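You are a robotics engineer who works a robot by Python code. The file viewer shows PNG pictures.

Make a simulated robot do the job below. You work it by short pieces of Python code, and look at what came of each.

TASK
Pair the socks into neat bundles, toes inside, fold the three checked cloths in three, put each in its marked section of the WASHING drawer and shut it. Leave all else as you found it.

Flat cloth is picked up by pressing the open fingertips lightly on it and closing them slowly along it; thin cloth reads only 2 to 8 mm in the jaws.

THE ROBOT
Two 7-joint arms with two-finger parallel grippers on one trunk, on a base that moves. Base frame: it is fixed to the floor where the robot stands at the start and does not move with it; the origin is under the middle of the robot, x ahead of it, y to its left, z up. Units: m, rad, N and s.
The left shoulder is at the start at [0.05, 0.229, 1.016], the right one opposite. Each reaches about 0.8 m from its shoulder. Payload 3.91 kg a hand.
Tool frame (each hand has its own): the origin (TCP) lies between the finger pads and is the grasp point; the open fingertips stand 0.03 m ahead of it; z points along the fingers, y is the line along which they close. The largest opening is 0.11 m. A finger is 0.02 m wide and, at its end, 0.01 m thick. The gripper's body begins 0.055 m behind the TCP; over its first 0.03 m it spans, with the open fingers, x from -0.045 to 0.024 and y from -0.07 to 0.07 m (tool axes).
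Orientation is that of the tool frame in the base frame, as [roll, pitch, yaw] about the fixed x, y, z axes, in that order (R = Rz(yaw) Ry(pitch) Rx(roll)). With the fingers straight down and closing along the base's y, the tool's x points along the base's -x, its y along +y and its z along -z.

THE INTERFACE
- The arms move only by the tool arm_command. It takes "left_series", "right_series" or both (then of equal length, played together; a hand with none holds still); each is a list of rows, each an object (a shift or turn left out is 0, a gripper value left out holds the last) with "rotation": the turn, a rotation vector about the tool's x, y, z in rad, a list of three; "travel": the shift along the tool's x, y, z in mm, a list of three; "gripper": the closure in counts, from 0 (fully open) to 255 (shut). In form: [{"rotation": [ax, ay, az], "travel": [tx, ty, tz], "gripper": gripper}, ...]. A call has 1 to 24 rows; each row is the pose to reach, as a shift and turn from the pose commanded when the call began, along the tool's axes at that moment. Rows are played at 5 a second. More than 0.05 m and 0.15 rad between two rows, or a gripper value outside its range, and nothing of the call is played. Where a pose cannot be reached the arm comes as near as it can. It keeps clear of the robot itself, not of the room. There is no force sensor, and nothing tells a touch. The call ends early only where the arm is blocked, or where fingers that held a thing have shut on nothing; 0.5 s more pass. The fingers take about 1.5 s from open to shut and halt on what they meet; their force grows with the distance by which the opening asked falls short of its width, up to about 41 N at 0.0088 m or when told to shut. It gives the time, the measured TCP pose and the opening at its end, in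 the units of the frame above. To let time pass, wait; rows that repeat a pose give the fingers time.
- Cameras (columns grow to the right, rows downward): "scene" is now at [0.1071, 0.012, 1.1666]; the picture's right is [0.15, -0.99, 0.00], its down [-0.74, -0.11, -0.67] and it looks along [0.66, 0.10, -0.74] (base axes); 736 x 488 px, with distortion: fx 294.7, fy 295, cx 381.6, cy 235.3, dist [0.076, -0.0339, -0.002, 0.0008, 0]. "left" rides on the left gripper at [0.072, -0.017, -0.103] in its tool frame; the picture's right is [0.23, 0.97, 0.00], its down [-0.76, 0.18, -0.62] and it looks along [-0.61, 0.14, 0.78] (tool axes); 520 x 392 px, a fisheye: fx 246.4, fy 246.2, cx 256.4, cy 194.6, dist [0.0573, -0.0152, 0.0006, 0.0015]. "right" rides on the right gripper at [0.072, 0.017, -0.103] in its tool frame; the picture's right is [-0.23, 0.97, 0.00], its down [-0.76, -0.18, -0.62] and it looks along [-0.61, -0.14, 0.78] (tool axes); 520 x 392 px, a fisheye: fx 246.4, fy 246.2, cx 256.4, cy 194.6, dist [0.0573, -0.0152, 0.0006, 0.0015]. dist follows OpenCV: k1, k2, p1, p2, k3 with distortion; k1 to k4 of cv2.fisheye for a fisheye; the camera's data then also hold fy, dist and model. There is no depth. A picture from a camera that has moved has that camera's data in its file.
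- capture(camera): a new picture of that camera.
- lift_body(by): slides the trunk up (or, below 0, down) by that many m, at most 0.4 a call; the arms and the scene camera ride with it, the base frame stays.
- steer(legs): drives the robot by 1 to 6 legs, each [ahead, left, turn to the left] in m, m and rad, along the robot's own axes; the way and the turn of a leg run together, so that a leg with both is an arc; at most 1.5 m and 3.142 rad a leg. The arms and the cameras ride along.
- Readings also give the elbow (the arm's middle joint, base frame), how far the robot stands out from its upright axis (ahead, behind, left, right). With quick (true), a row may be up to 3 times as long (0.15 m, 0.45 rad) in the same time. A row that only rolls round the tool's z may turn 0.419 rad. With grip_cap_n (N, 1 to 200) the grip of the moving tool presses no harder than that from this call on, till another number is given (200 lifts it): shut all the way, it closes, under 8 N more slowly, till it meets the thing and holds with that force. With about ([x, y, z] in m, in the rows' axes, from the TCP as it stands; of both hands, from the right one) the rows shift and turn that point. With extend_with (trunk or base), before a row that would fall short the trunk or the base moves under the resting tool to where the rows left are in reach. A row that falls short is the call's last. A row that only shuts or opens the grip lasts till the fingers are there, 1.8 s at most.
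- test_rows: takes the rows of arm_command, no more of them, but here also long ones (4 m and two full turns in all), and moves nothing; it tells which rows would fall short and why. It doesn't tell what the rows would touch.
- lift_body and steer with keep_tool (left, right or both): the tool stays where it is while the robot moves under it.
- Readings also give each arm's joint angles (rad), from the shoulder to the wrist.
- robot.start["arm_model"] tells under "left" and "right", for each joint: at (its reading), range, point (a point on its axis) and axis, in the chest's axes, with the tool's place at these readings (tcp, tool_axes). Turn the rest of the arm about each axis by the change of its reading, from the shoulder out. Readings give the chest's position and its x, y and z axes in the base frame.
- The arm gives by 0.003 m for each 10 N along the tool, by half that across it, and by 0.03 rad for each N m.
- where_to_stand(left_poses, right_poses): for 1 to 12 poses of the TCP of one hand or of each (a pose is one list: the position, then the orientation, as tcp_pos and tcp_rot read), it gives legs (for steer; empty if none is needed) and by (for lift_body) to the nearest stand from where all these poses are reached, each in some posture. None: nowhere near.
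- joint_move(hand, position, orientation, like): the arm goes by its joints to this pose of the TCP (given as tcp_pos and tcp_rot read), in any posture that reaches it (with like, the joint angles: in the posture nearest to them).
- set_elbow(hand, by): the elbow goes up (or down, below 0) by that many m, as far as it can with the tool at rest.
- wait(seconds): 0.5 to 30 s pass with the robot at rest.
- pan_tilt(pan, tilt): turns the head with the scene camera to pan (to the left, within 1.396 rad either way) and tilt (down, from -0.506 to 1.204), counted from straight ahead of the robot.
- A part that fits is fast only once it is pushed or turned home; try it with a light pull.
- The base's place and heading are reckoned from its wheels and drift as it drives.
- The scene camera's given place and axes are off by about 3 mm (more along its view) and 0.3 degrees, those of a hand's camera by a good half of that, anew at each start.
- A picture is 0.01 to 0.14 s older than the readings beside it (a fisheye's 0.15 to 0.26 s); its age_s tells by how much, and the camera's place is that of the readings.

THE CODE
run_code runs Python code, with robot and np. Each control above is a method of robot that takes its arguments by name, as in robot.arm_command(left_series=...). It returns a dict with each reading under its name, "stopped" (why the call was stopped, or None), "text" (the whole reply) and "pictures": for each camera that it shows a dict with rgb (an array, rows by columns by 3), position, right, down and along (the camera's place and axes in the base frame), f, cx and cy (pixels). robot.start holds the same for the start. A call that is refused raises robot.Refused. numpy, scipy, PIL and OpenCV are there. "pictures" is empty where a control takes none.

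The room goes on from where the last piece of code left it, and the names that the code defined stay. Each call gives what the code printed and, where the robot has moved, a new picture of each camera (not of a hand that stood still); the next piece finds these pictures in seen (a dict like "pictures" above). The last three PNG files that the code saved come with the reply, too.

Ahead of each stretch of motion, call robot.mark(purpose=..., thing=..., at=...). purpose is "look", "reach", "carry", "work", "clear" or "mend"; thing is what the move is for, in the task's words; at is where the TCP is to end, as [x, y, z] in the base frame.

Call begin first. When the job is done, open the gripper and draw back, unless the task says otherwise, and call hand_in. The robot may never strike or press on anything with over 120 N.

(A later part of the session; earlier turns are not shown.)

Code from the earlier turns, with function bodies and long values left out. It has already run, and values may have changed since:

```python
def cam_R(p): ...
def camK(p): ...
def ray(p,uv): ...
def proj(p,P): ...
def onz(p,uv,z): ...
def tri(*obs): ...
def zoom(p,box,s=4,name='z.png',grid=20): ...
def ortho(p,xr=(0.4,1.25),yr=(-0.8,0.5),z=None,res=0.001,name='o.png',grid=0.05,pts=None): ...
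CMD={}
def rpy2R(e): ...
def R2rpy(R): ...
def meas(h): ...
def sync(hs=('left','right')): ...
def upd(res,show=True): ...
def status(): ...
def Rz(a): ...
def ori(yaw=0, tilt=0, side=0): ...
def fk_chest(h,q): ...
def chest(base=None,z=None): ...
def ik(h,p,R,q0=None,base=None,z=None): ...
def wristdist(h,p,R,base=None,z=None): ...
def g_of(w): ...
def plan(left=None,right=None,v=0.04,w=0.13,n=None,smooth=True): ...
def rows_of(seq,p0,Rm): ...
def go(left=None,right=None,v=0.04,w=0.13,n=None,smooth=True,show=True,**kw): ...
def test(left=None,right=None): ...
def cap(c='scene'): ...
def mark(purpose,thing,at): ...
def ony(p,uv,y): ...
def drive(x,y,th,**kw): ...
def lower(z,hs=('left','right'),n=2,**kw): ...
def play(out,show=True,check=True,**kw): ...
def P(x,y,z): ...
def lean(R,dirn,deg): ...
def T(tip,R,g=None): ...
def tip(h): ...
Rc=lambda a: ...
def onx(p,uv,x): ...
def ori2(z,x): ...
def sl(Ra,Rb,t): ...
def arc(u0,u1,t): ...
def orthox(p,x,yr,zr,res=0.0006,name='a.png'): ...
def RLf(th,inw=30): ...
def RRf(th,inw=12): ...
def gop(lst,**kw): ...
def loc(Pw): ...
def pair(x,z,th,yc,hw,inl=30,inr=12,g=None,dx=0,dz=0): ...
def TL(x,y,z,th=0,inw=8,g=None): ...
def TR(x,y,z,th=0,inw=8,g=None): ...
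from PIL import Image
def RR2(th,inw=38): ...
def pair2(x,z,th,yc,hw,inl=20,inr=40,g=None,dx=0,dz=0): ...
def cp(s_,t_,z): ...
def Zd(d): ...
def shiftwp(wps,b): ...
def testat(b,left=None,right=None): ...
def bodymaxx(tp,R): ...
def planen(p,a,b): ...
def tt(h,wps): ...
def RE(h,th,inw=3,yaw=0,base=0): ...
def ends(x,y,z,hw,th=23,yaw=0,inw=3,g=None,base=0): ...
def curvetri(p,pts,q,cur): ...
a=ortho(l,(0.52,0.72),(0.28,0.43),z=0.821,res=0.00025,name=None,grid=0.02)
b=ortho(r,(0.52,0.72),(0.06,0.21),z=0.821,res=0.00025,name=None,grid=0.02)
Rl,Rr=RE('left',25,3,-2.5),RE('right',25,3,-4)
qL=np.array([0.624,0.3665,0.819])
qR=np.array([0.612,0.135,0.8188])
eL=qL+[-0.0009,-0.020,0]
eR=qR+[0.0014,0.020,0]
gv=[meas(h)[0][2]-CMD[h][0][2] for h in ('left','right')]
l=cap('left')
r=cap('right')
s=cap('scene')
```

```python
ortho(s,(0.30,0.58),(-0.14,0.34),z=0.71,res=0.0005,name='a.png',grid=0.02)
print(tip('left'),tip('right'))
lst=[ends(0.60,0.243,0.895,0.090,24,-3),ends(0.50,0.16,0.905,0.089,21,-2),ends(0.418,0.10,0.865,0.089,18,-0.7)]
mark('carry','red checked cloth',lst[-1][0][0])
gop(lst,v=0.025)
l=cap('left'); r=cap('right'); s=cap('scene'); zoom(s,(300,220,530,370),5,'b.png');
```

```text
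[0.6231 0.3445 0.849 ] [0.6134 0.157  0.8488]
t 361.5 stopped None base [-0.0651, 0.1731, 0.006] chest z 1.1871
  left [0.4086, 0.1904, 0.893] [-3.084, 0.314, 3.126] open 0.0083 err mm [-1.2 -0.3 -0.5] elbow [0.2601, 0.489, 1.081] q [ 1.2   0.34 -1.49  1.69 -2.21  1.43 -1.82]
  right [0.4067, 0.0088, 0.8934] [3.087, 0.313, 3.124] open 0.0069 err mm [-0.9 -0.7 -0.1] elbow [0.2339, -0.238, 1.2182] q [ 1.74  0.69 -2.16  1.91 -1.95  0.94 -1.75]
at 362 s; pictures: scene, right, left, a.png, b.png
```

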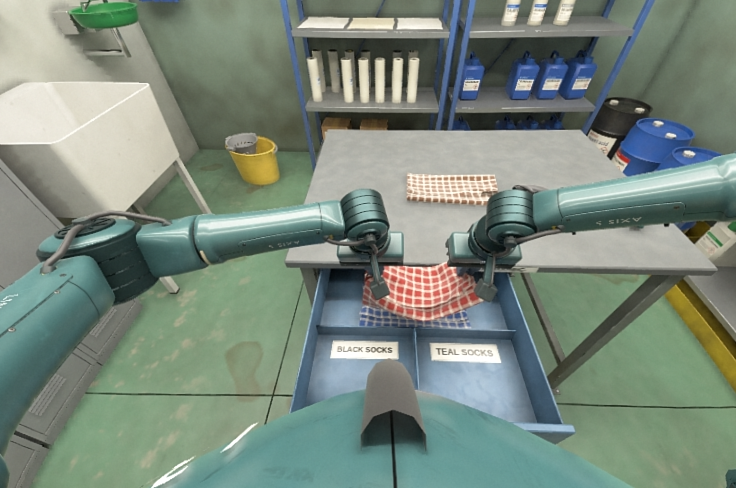

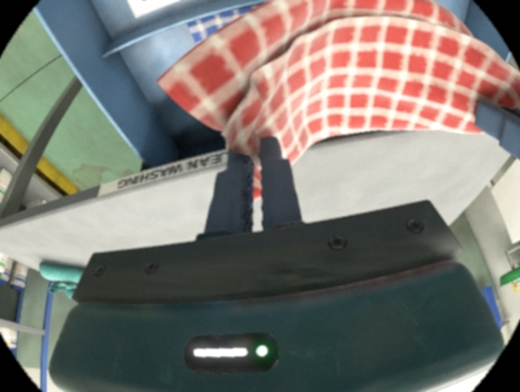

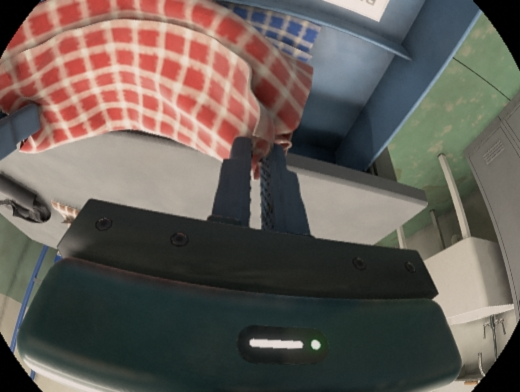

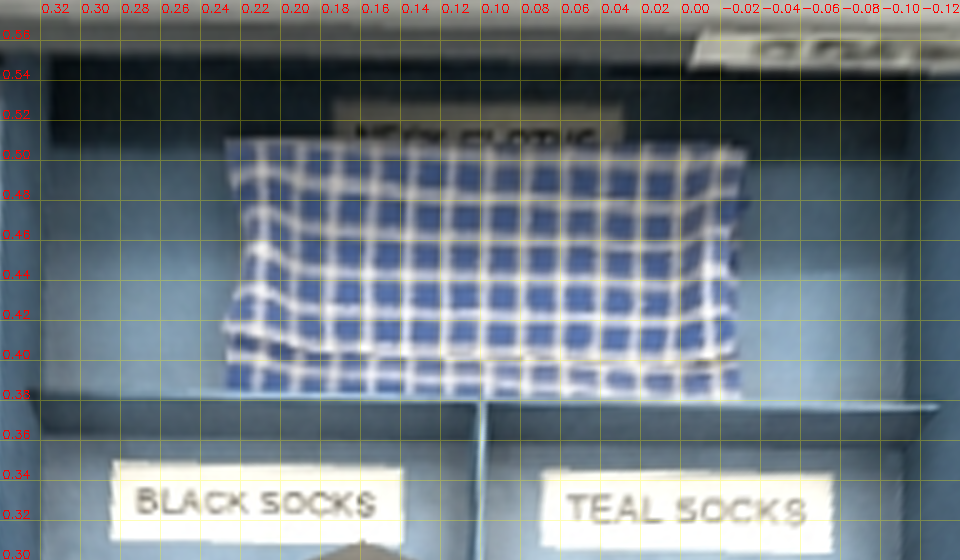

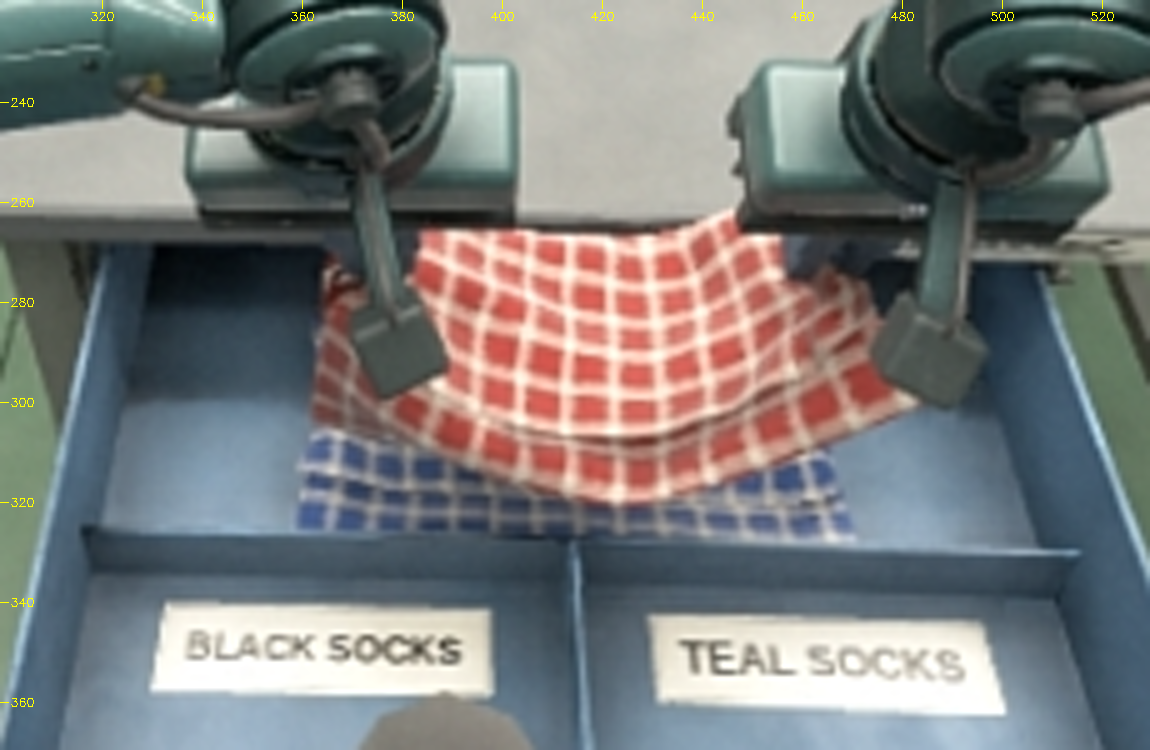

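```python
zoom(l,(160,0,360,200),5,'a.png'); zoom(s,(345,250,425,330),10,'b.png',grid=10)
print(tri((l,(313,68)),(s,(362,303))), tri((r,(160,78)),(s,(486,299))))
```

```text
(array([0.3774, 0.2141, 0.8135]), [0.0011, 0.0011]) (array([ 0.3382, -0.0095,  0.8926]), [0.0003, 0.0003])
at 362 s; pictures: a.png, b.png
```

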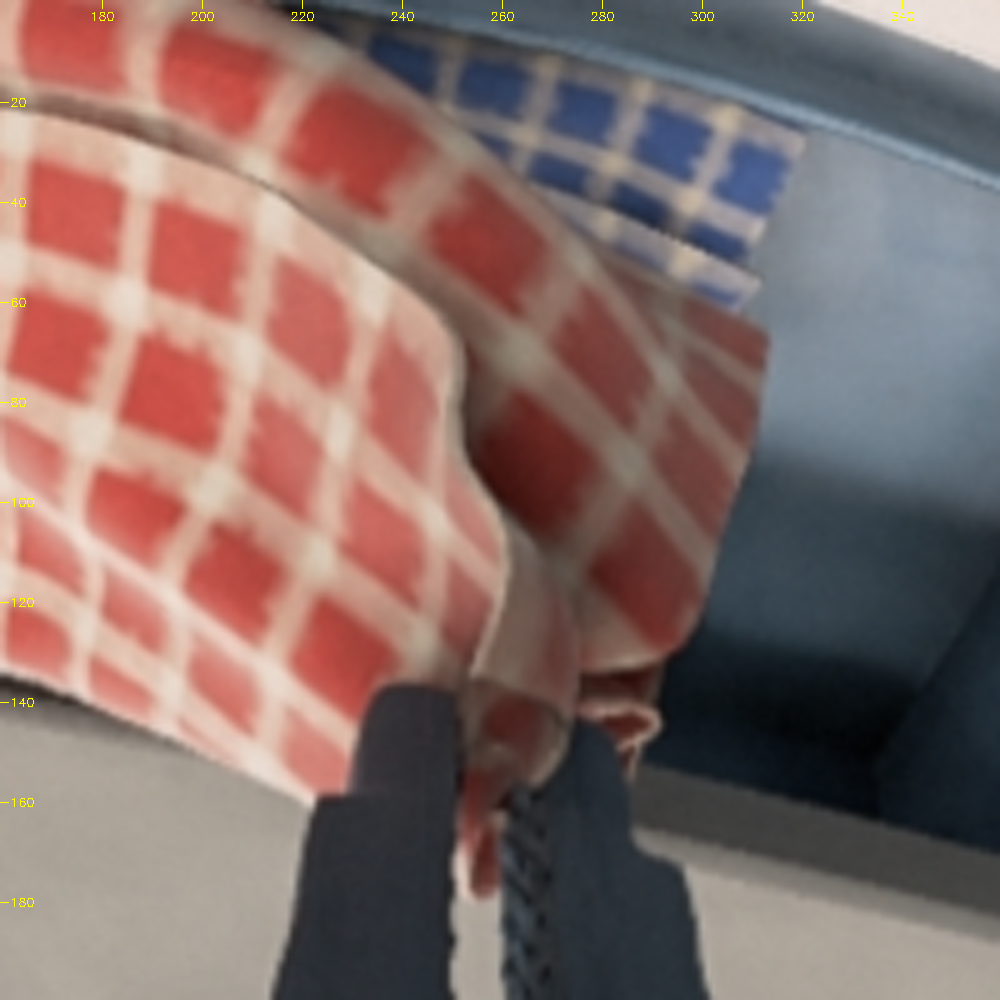

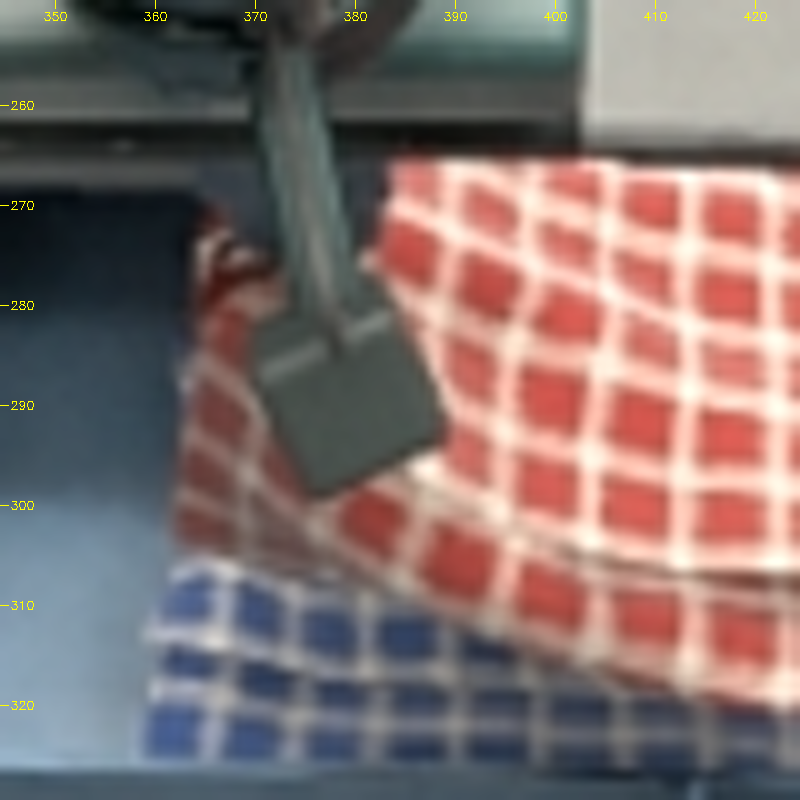

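```python
lst=[ends(0.411,0.10,0.83,0.090,17,-0.7),ends(0.411,0.10,0.79,0.091,15,-0.7),ends(0.418,0.10,0.766,0.091,15,-0.7),ends(0.440,0.10,0.746,0.092,17,-0.7),ends(0.455,0.10,0.727,0.094,20,-0.7)]
mark('carry','red checked cloth',lst[-1][0][0])
gop(lst,v=0.015)
l=cap('left'); r=cap('right'); s=cap('scene'); zoom(s,(300,240,530,370),5,'b.png');
```

```text
t 364.4 stopped None base [-0.0651, 0.1731, 0.006] chest z 1.1861
  left [0.4447, 0.1956, 0.7545] [-3.089, 0.349, 3.127] open 0.0083 err mm [-1.2 -0.1 -0.7] elbow [0.242, 0.457, 1.0258] q [ 1.02  0.24 -1.6   1.29 -2.38  1.1  -1.92]
  right [0.4429, 0.0044, 0.7548] [3.091, 0.35, 3.131] open 0.0069 err mm [-0.7 -0.2 -0.4] elbow [0.253, -0.199, 1.1261] q [ 1.39  0.54 -2.16  1.51 -2.16  0.72 -1.75]
at 364 s; pictures: scene, right, left, b.png
```

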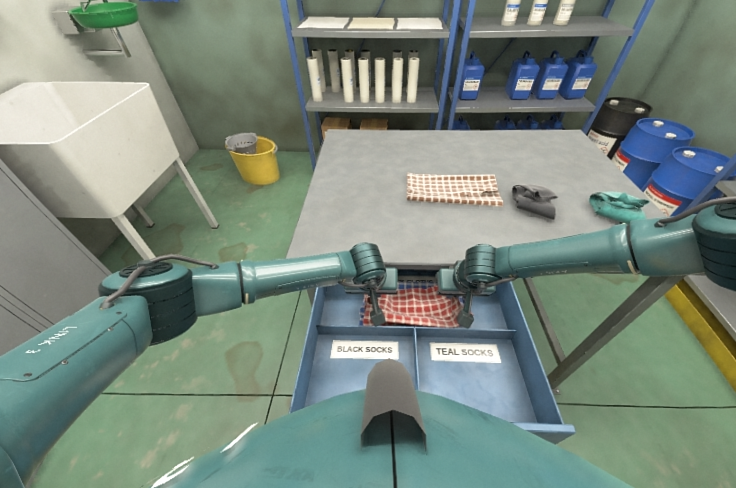

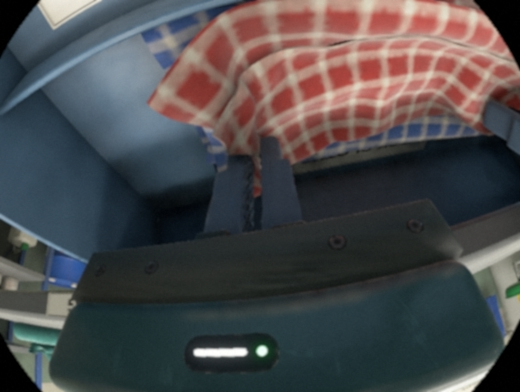

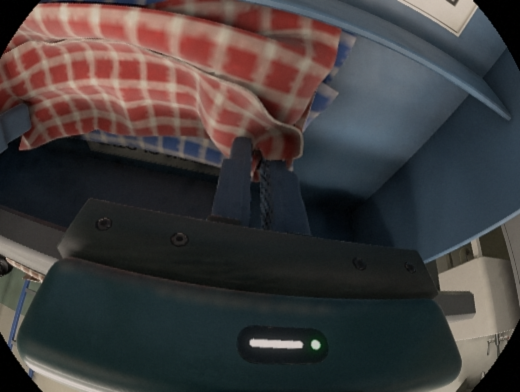

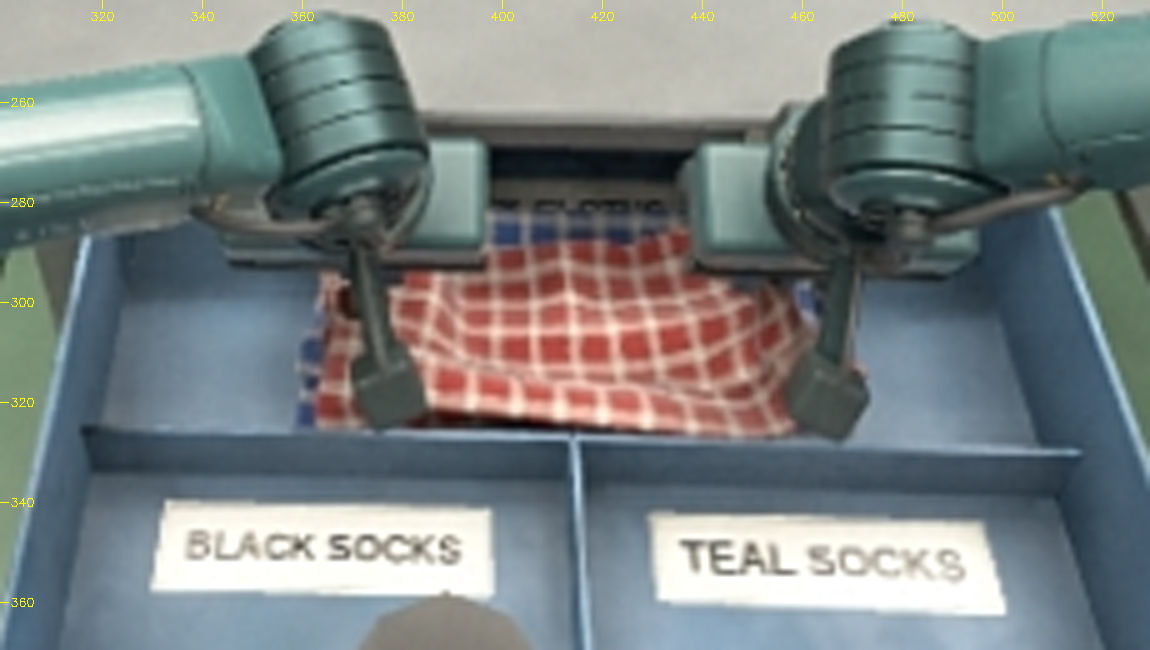

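```python
lst=[ends(0.461,0.10,0.732,0.100,24,-0.7),ends(0.461,0.10,0.724,0.100,24,-0.7)]
mark('work','red checked cloth',lst[-1][0][0])
gop(lst,v=0.005)
l=cap('left'); r=cap('right'); s=cap('scene'); zoom(s,(300,240,530,370),5,'b.png');
```

```text
t 365.6 stopped None base [-0.0651, 0.1731, 0.006] chest z 1.1861
  left [0.4493, 0.2019, 0.7515] [-3.089, 0.419, 3.126] open 0.0083 err mm [-0.8  0.2  0.1] elbow [0.239, 0.4629, 1.0241] q [ 1.01  0.26 -1.62  1.32 -2.47  1.06 -1.86]
  right [0.447, -0.0016, 0.7514] [3.089, 0.422, 3.131] open 0.0069 err mm [-0.6 -0.2  0. ] elbow [0.248, -0.205, 1.1189] q [ 1.36  0.56 -2.15  1.53 -2.32  0.71 -1.65]
at 366 s; pictures: scene, right, left, b.png
```

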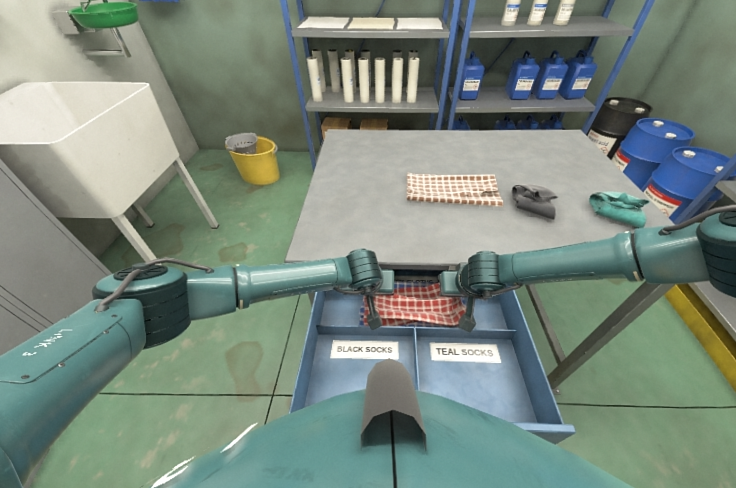

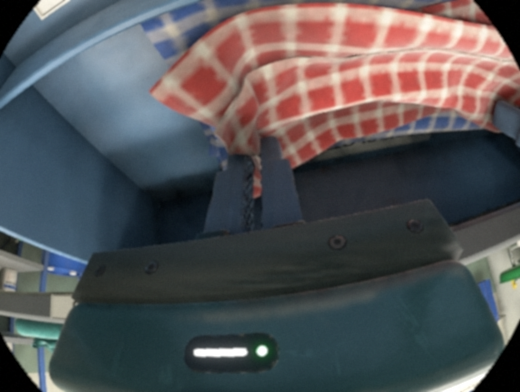

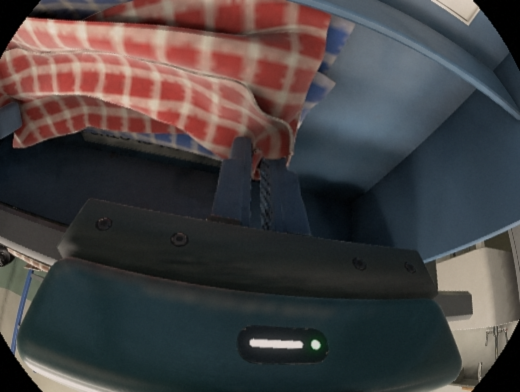

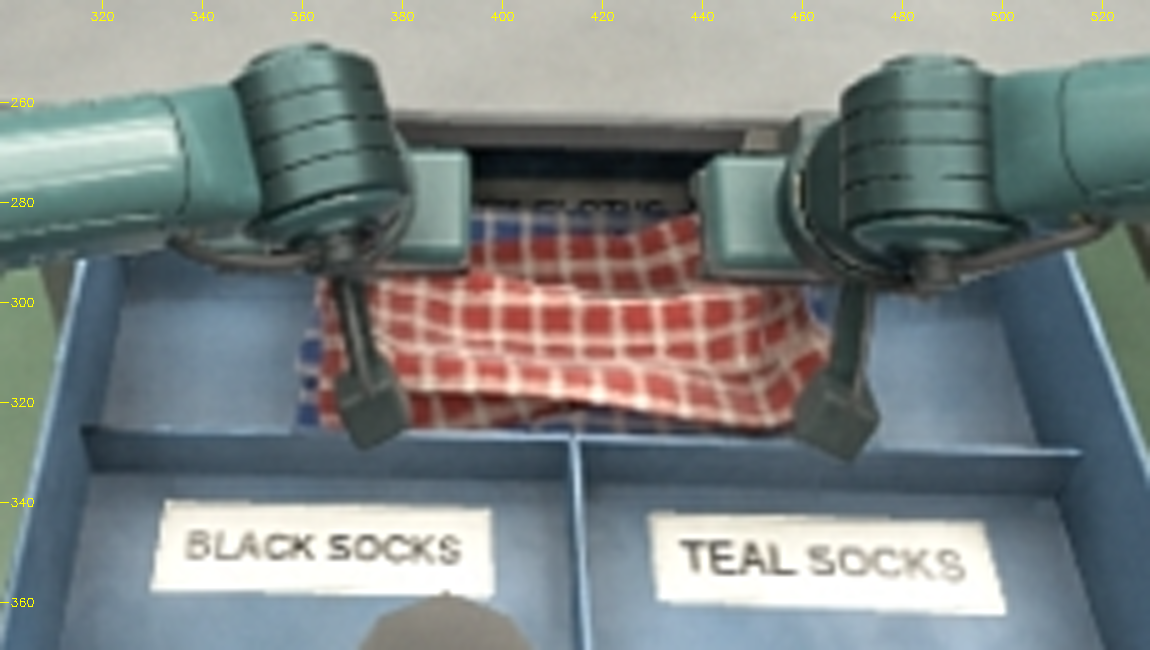

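```python
def br(p,gm=0.7):
    q=dict(p); q['rgb']=(255*(p['rgb']/255.)**gm).astype(np.uint8); return q
zoom(br(l),(0,0,380,200),3,'a.png'); zoom(br(r),(130,0,520,200),3,'b.png'); ortho(br(s),(0.33,0.56),(-0.08,0.28),z=0.72,res=0.0003,name='c.png',grid=0.02);
```

```text
at 366 s; pictures: a.png, b.png, c.png
```

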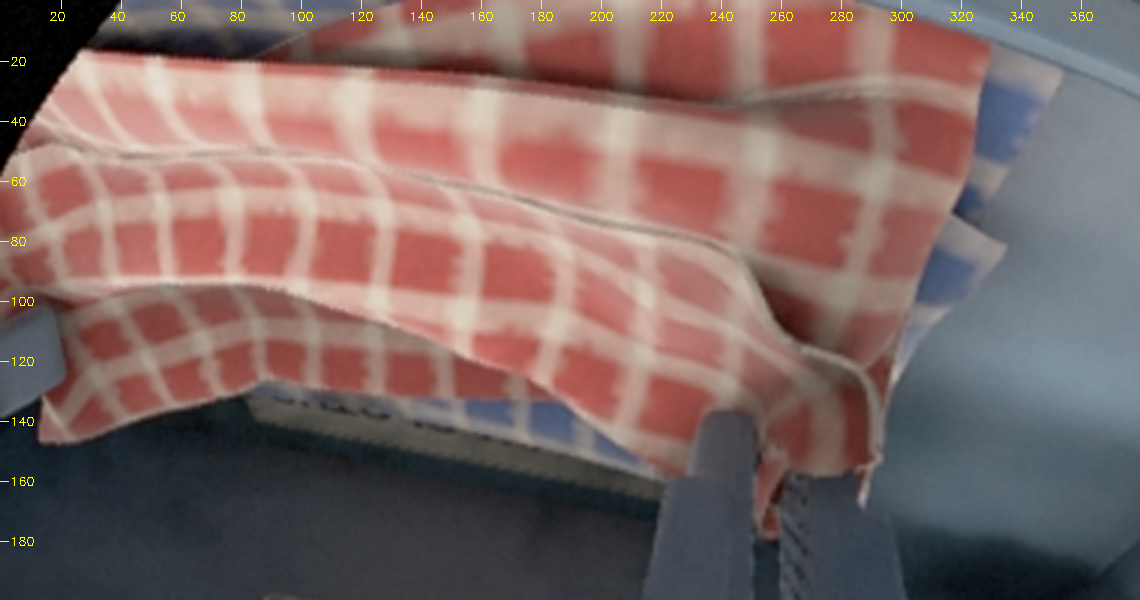

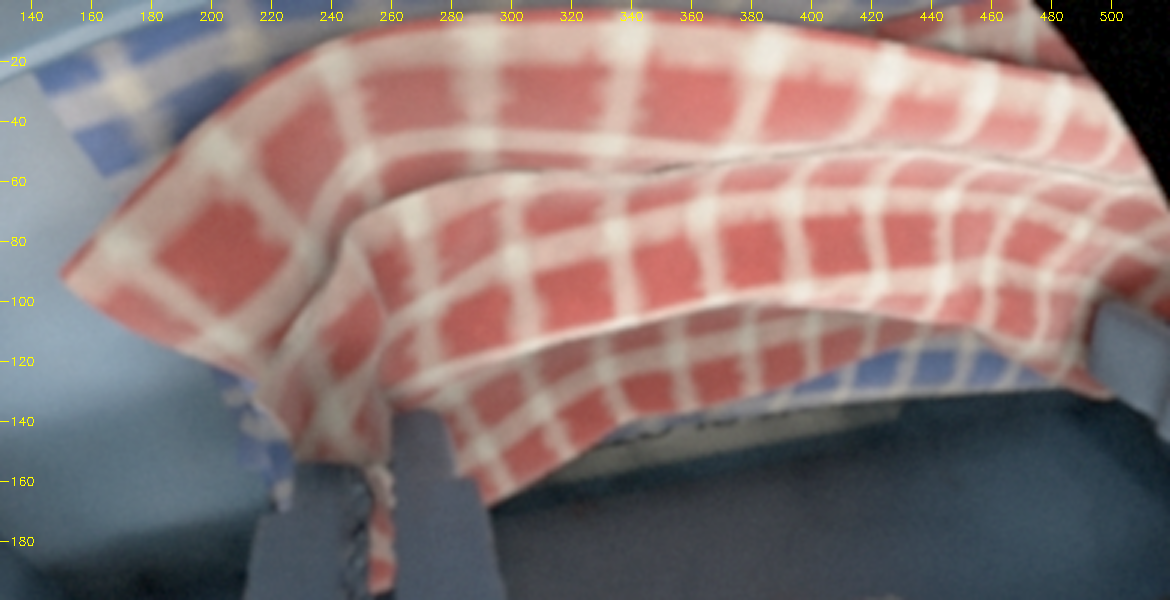

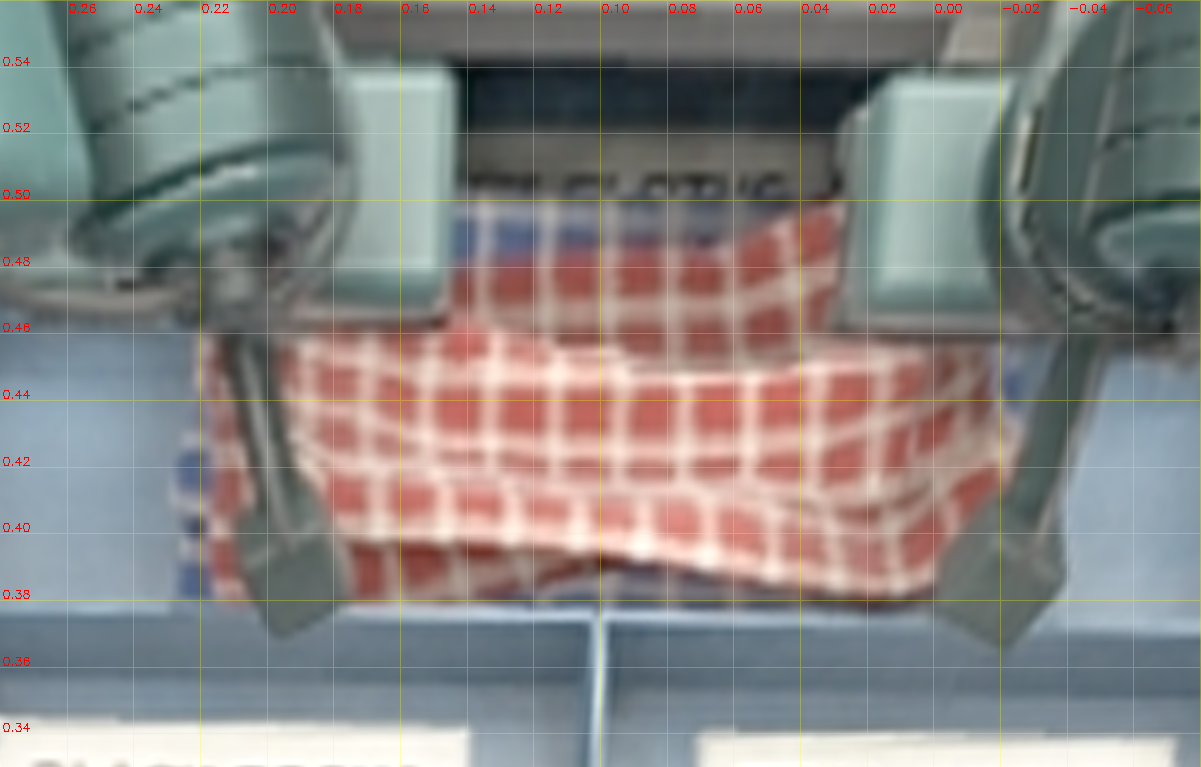

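```python
lst=[ends(0.459,0.10,0.770,0.094,26,-0.7)]
mark('mend','red checked cloth',lst[-1][0][0])
gop(lst,v=0.012)
l=cap('left'); r=cap('right'); s=cap('scene')
zoom(br(l),(0,0,380,200),3,'a.png'); zoom(br(r),(130,0,520,200),3,'b.png'); zoom(br(s),(330,250,500,350),6,'c.png');
```

```text
t 366.9 stopped None base [-0.0651, 0.1731, 0.006] chest z 1.186
  left [0.4462, 0.1958, 0.7969] [-3.089, 0.448, 3.128] open 0.0083 err mm [-0.8  0.1 -0. ] elbow [0.247, 0.4742, 1.0419] q [ 1.07  0.29 -1.6   1.46 -2.46  1.16 -1.82]
  right [0.4442, 0.0042, 0.7975] [3.087, 0.452, 3.129] open 0.0069 err mm [-0.5 -0.4  0.6] elbow [0.2441, -0.22, 1.1429] q [ 1.45  0.61 -2.13  1.67 -2.32  0.8  -1.63]
at 367 s; pictures: scene, right, left, a.png, b.png, c.png
```

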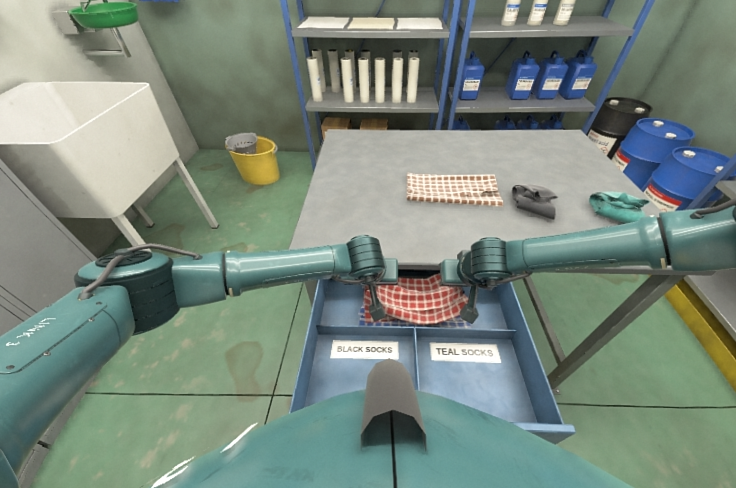

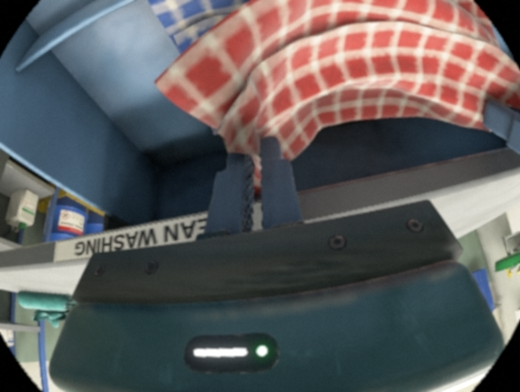

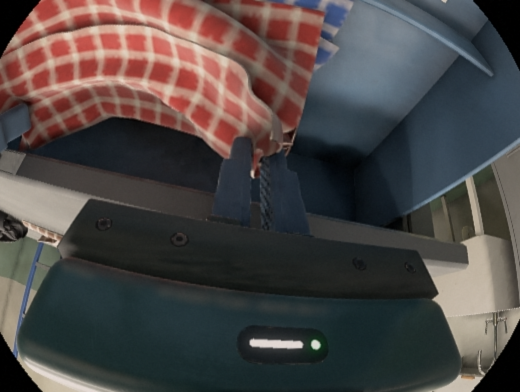

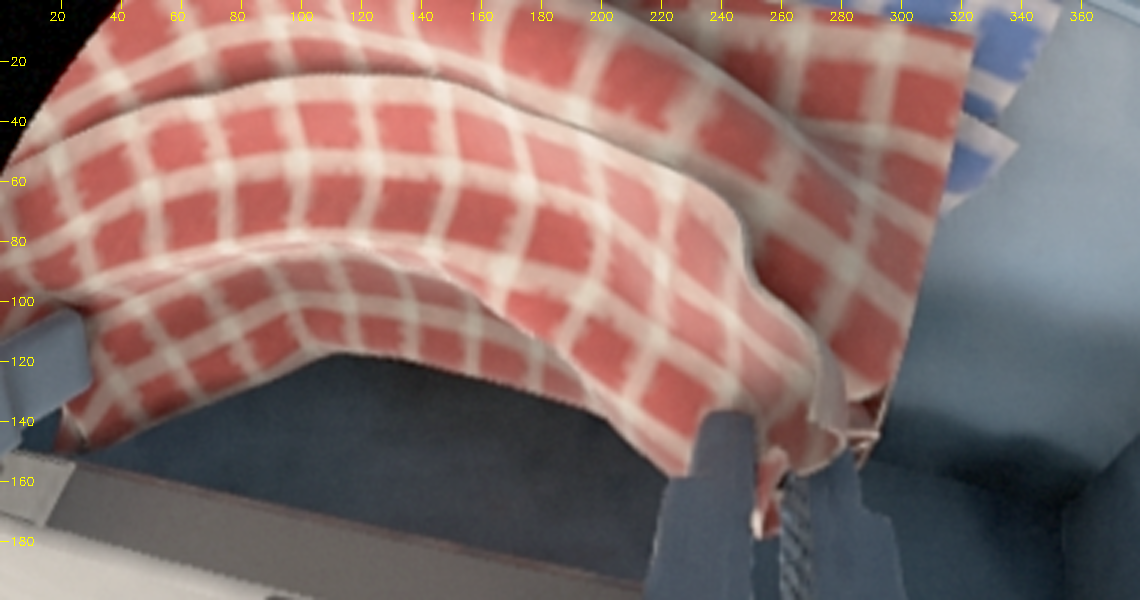

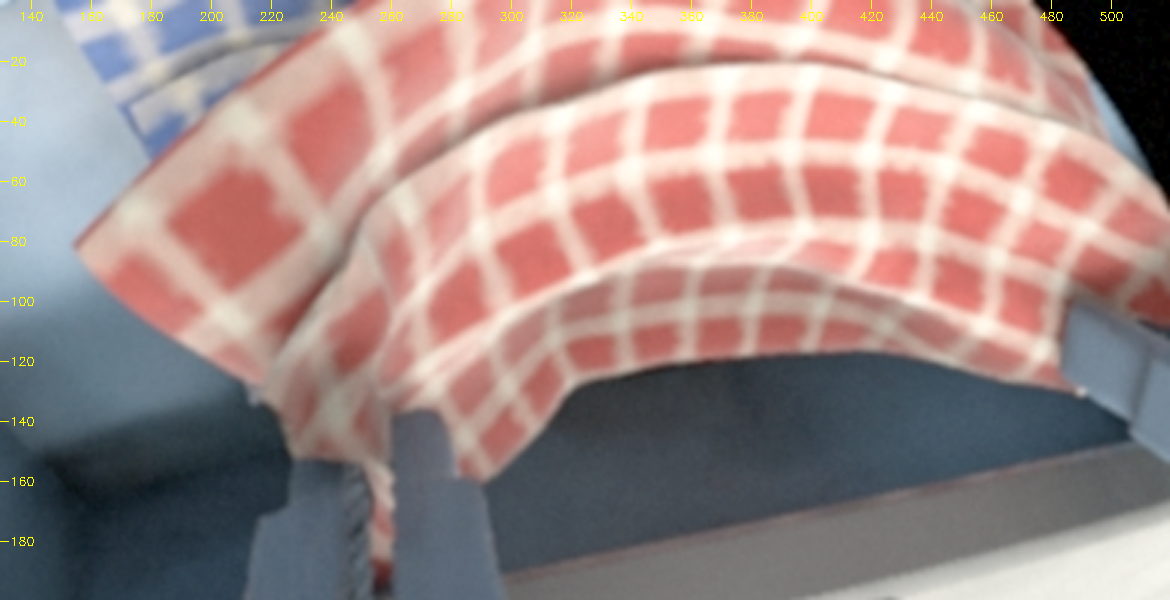

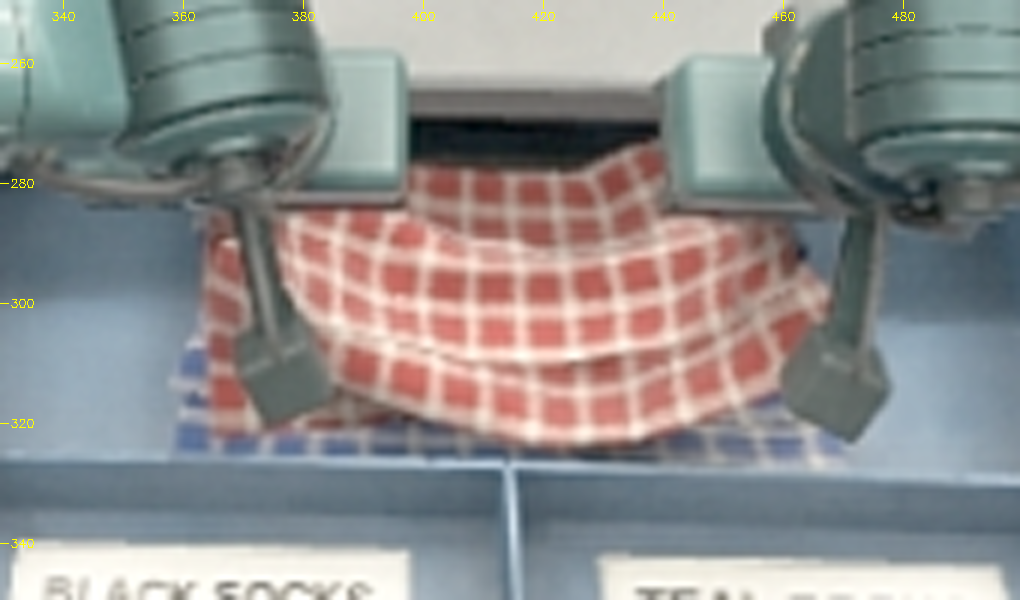

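```python
print('near left corner',tri((l,(323,12)),(s,(365,322))))
print('near right corner',tri((r,(155,82)),(s,(468,298))), tri((r,(155,82)),(s,(471,312))))
print('far edge kink',tri((l,(108,118)),(s,(428,278.5))),tri((r,(320,128)),(s,(428,278.5))))
curvetri(l,[(130,24)],s,[(395,307),(410,309.5),(425,310),(440,307)])
curvetri(l,[(140,120),(170,128)],s,[(398,277),(415,278),(428,278.5)])
print('blue near-left corner',tri((l,(353,5)),(s,(358.5,326))))
zoom(br(l),(220,90,320,200),9,'a.png',grid=10);
```

```text
near left corner (array([0.3821, 0.2108, 0.7268]), [0.0018, 0.0018])
near right corner (array([0.317 , 0.0322, 0.9071]), [0.0114, 0.0114]) (array([ 0.3613, -0.005 ,  0.8116]), [0.001, 0.001])
far edge kink (array([0.5057, 0.0553, 0.7265]), [0.0006, 0.0006]) (array([0.5016, 0.058 , 0.7286]), [0.0031, 0.0031])
(130, 24) (array([0.4019, 0.1113, 0.7439]), [0.0031, 0.0031])
(140, 120) (array([0.5177, 0.0806, 0.7129]), [0.0, 0.0])
(170, 128) (array([0.5164, 0.1141, 0.7172]), [0.0, 0.0])
blue near-left corner (array([0.3749, 0.2254, 0.7211]), [0.0021, 0.0021])
at 367 s; pictures: a.png
```

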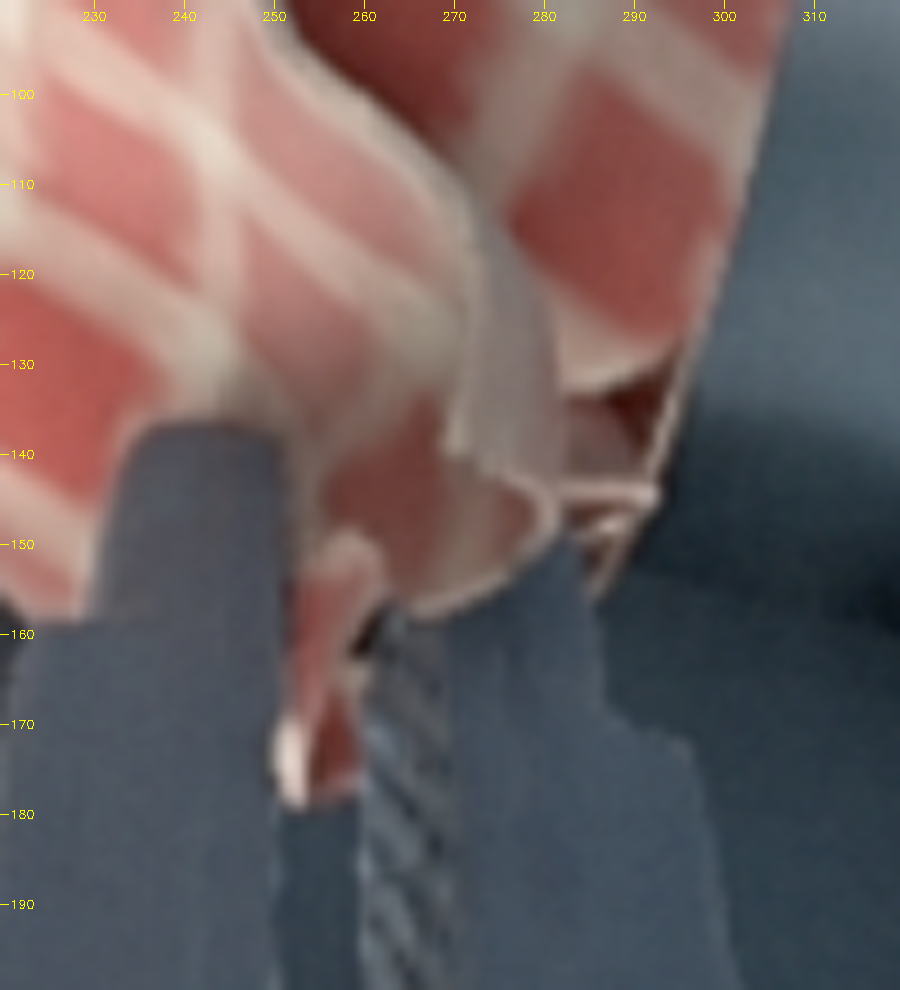

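```python
a1,b1=ends(0.452,0.10,0.748,0.094,24,-0.7); a2,b2=ends(0.447,0.10,0.727,0.096,22,-0.7)
a2=(a2[0]+[-0.004,0,0],a2[1],None); a1=(a1[0]+[-0.002,0,0],a1[1],None)
mark('carry','red checked cloth',a2[0])
go([a1,a2],[b1,b2],v=0.01)
l=cap('left'); r=cap('right'); s=cap('scene')
zoom(br(l),(0,0,380,200),3,'a.png'); zoom(br(r),(130,0,520,200),3,'b.png'); zoom(br(s),(330,250,500,350),6,'c.png');
```

```text
t 368.6 stopped None base [-0.0651, 0.1731, 0.006] chest z 1.1861
  left [0.4325, 0.1977, 0.7543] [-3.087, 0.388, 3.131] open 0.0083 err mm [-0.5  0.  -0.5] elbow [0.2391, 0.467, 1.0251] q [ 1.02  0.27 -1.63  1.38 -2.45  1.1  -1.83]
  right [0.4344, 0.002, 0.7545] [3.087, 0.385, 3.128] open 0.0069 err mm [-0.2 -0.6 -0.3] elbow [0.247, -0.2081, 1.121] q [ 1.37  0.57 -2.14  1.57 -2.28  0.74 -1.67]
at 369 s; pictures: scene, right, left, a.png, b.png, c.png
```

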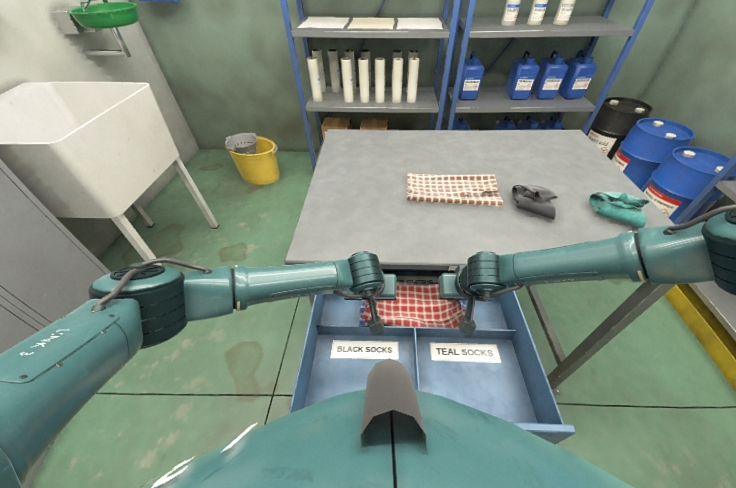

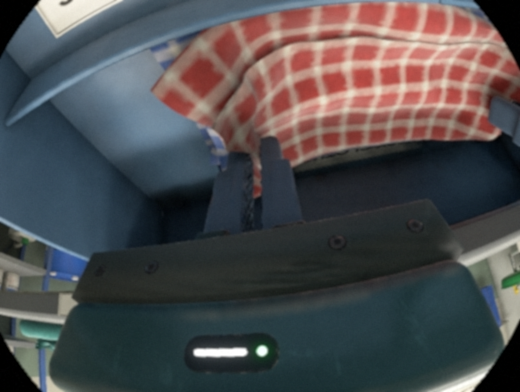

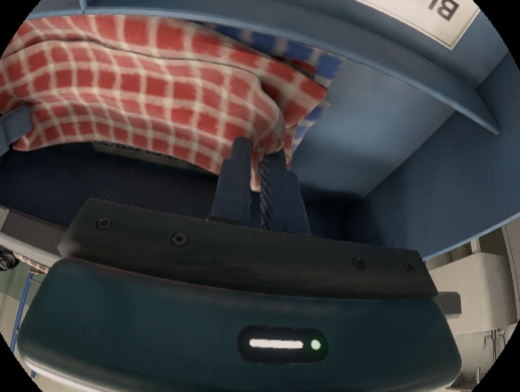

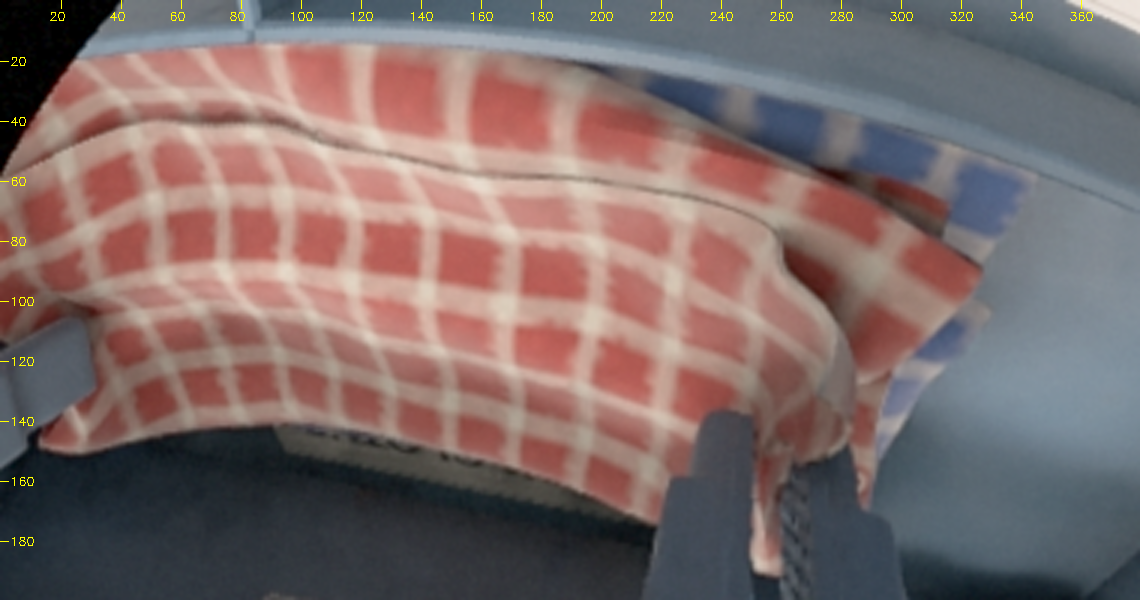

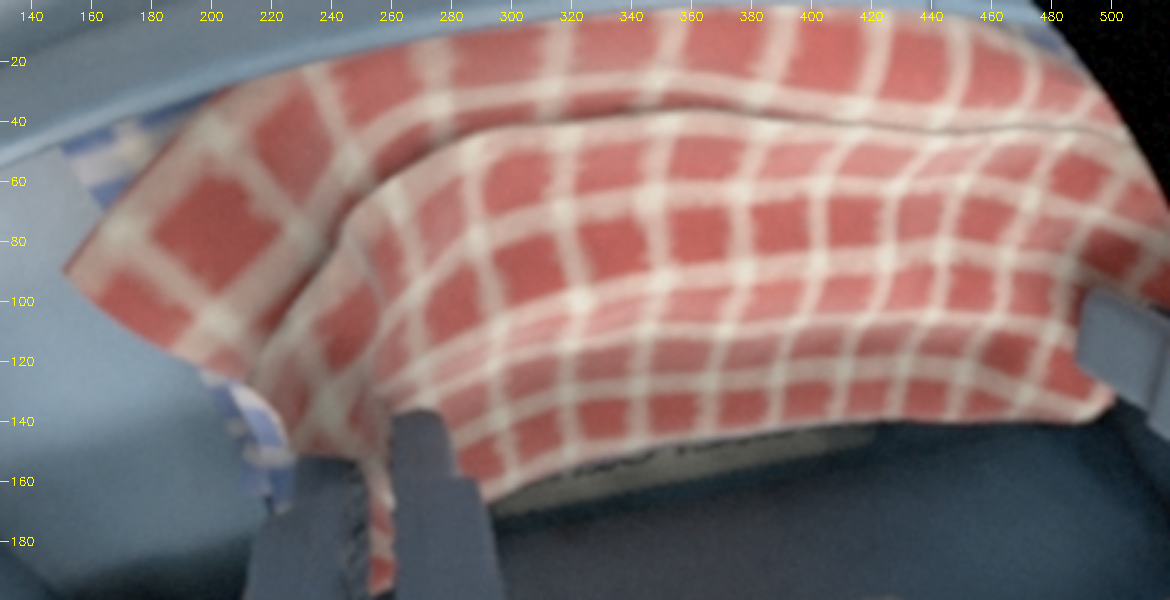

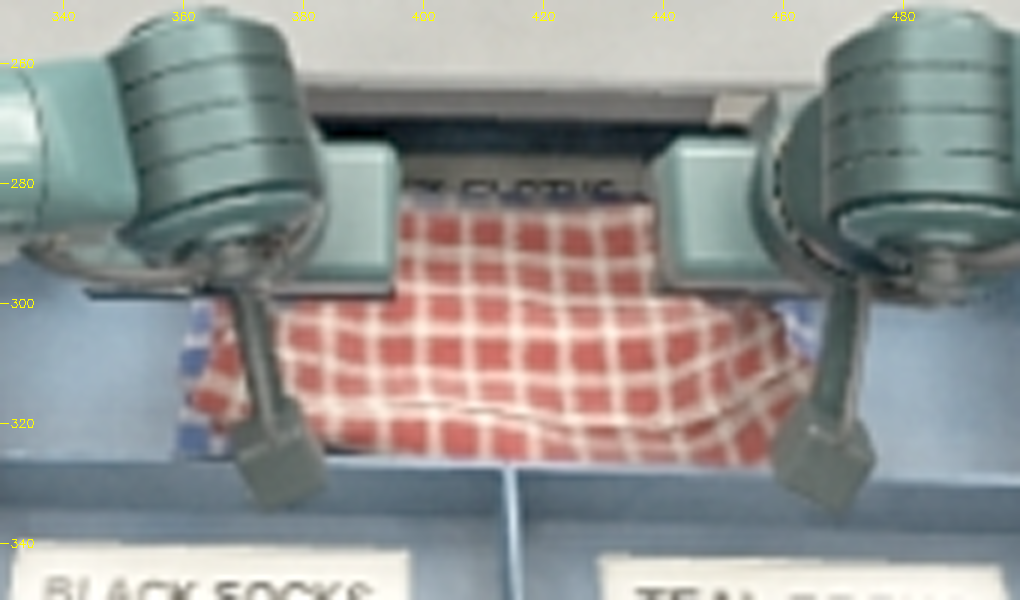

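```python
lst=[ends(0.446,0.10,0.723,0.116,20,-0.7,g=g_of(0.045)),ends(0.446,0.10,0.720,0.141,20,-0.7,inw=0,g=g_of(0.026)),ends(0.436,0.10,0.78,0.139,18,-0.7,inw=0,g=g_of(0.035)),ends(0.40,0.10,0.88,0.14,10,-1,g=g_of(0.045))]
mark('clear','red checked cloth',lst[-1][0][0])
gop(lst,v=[0.015,0.012,0.03,0.04],n=[4,0,0,0])
l=cap('left'); r=cap('right'); s=cap('scene')
zoom(br(l),(0,0,380,200),3,'a.png'); zoom(br(r),(130,0,520,200),3,'b.png'); zoom(br(s),(330,250,500,350),6,'c.png');
```

```text
t 371.5 stopped None base [-0.0651, 0.1731, 0.006] chest z 1.187
  left [0.3958, 0.2417, 0.9096] [-3.091, 0.173, 3.124] open 0.0446 err mm [-1.5  0.1  0.1] elbow [0.249, 0.53, 1.0971] q [ 1.24  0.48 -1.45  1.76 -2.01  1.48 -1.91]
  right [0.3915, -0.042, 0.91] [3.089, 0.171, 3.124] open 0.0446 err mm [-0.8 -0.5  0.5] elbow [0.2001, -0.277, 1.216] q [ 1.75  0.85 -2.1   1.91 -1.73  1.04 -2.03]
at 371 s; pictures: scene, right, left, a.png, b.png, c.png
```

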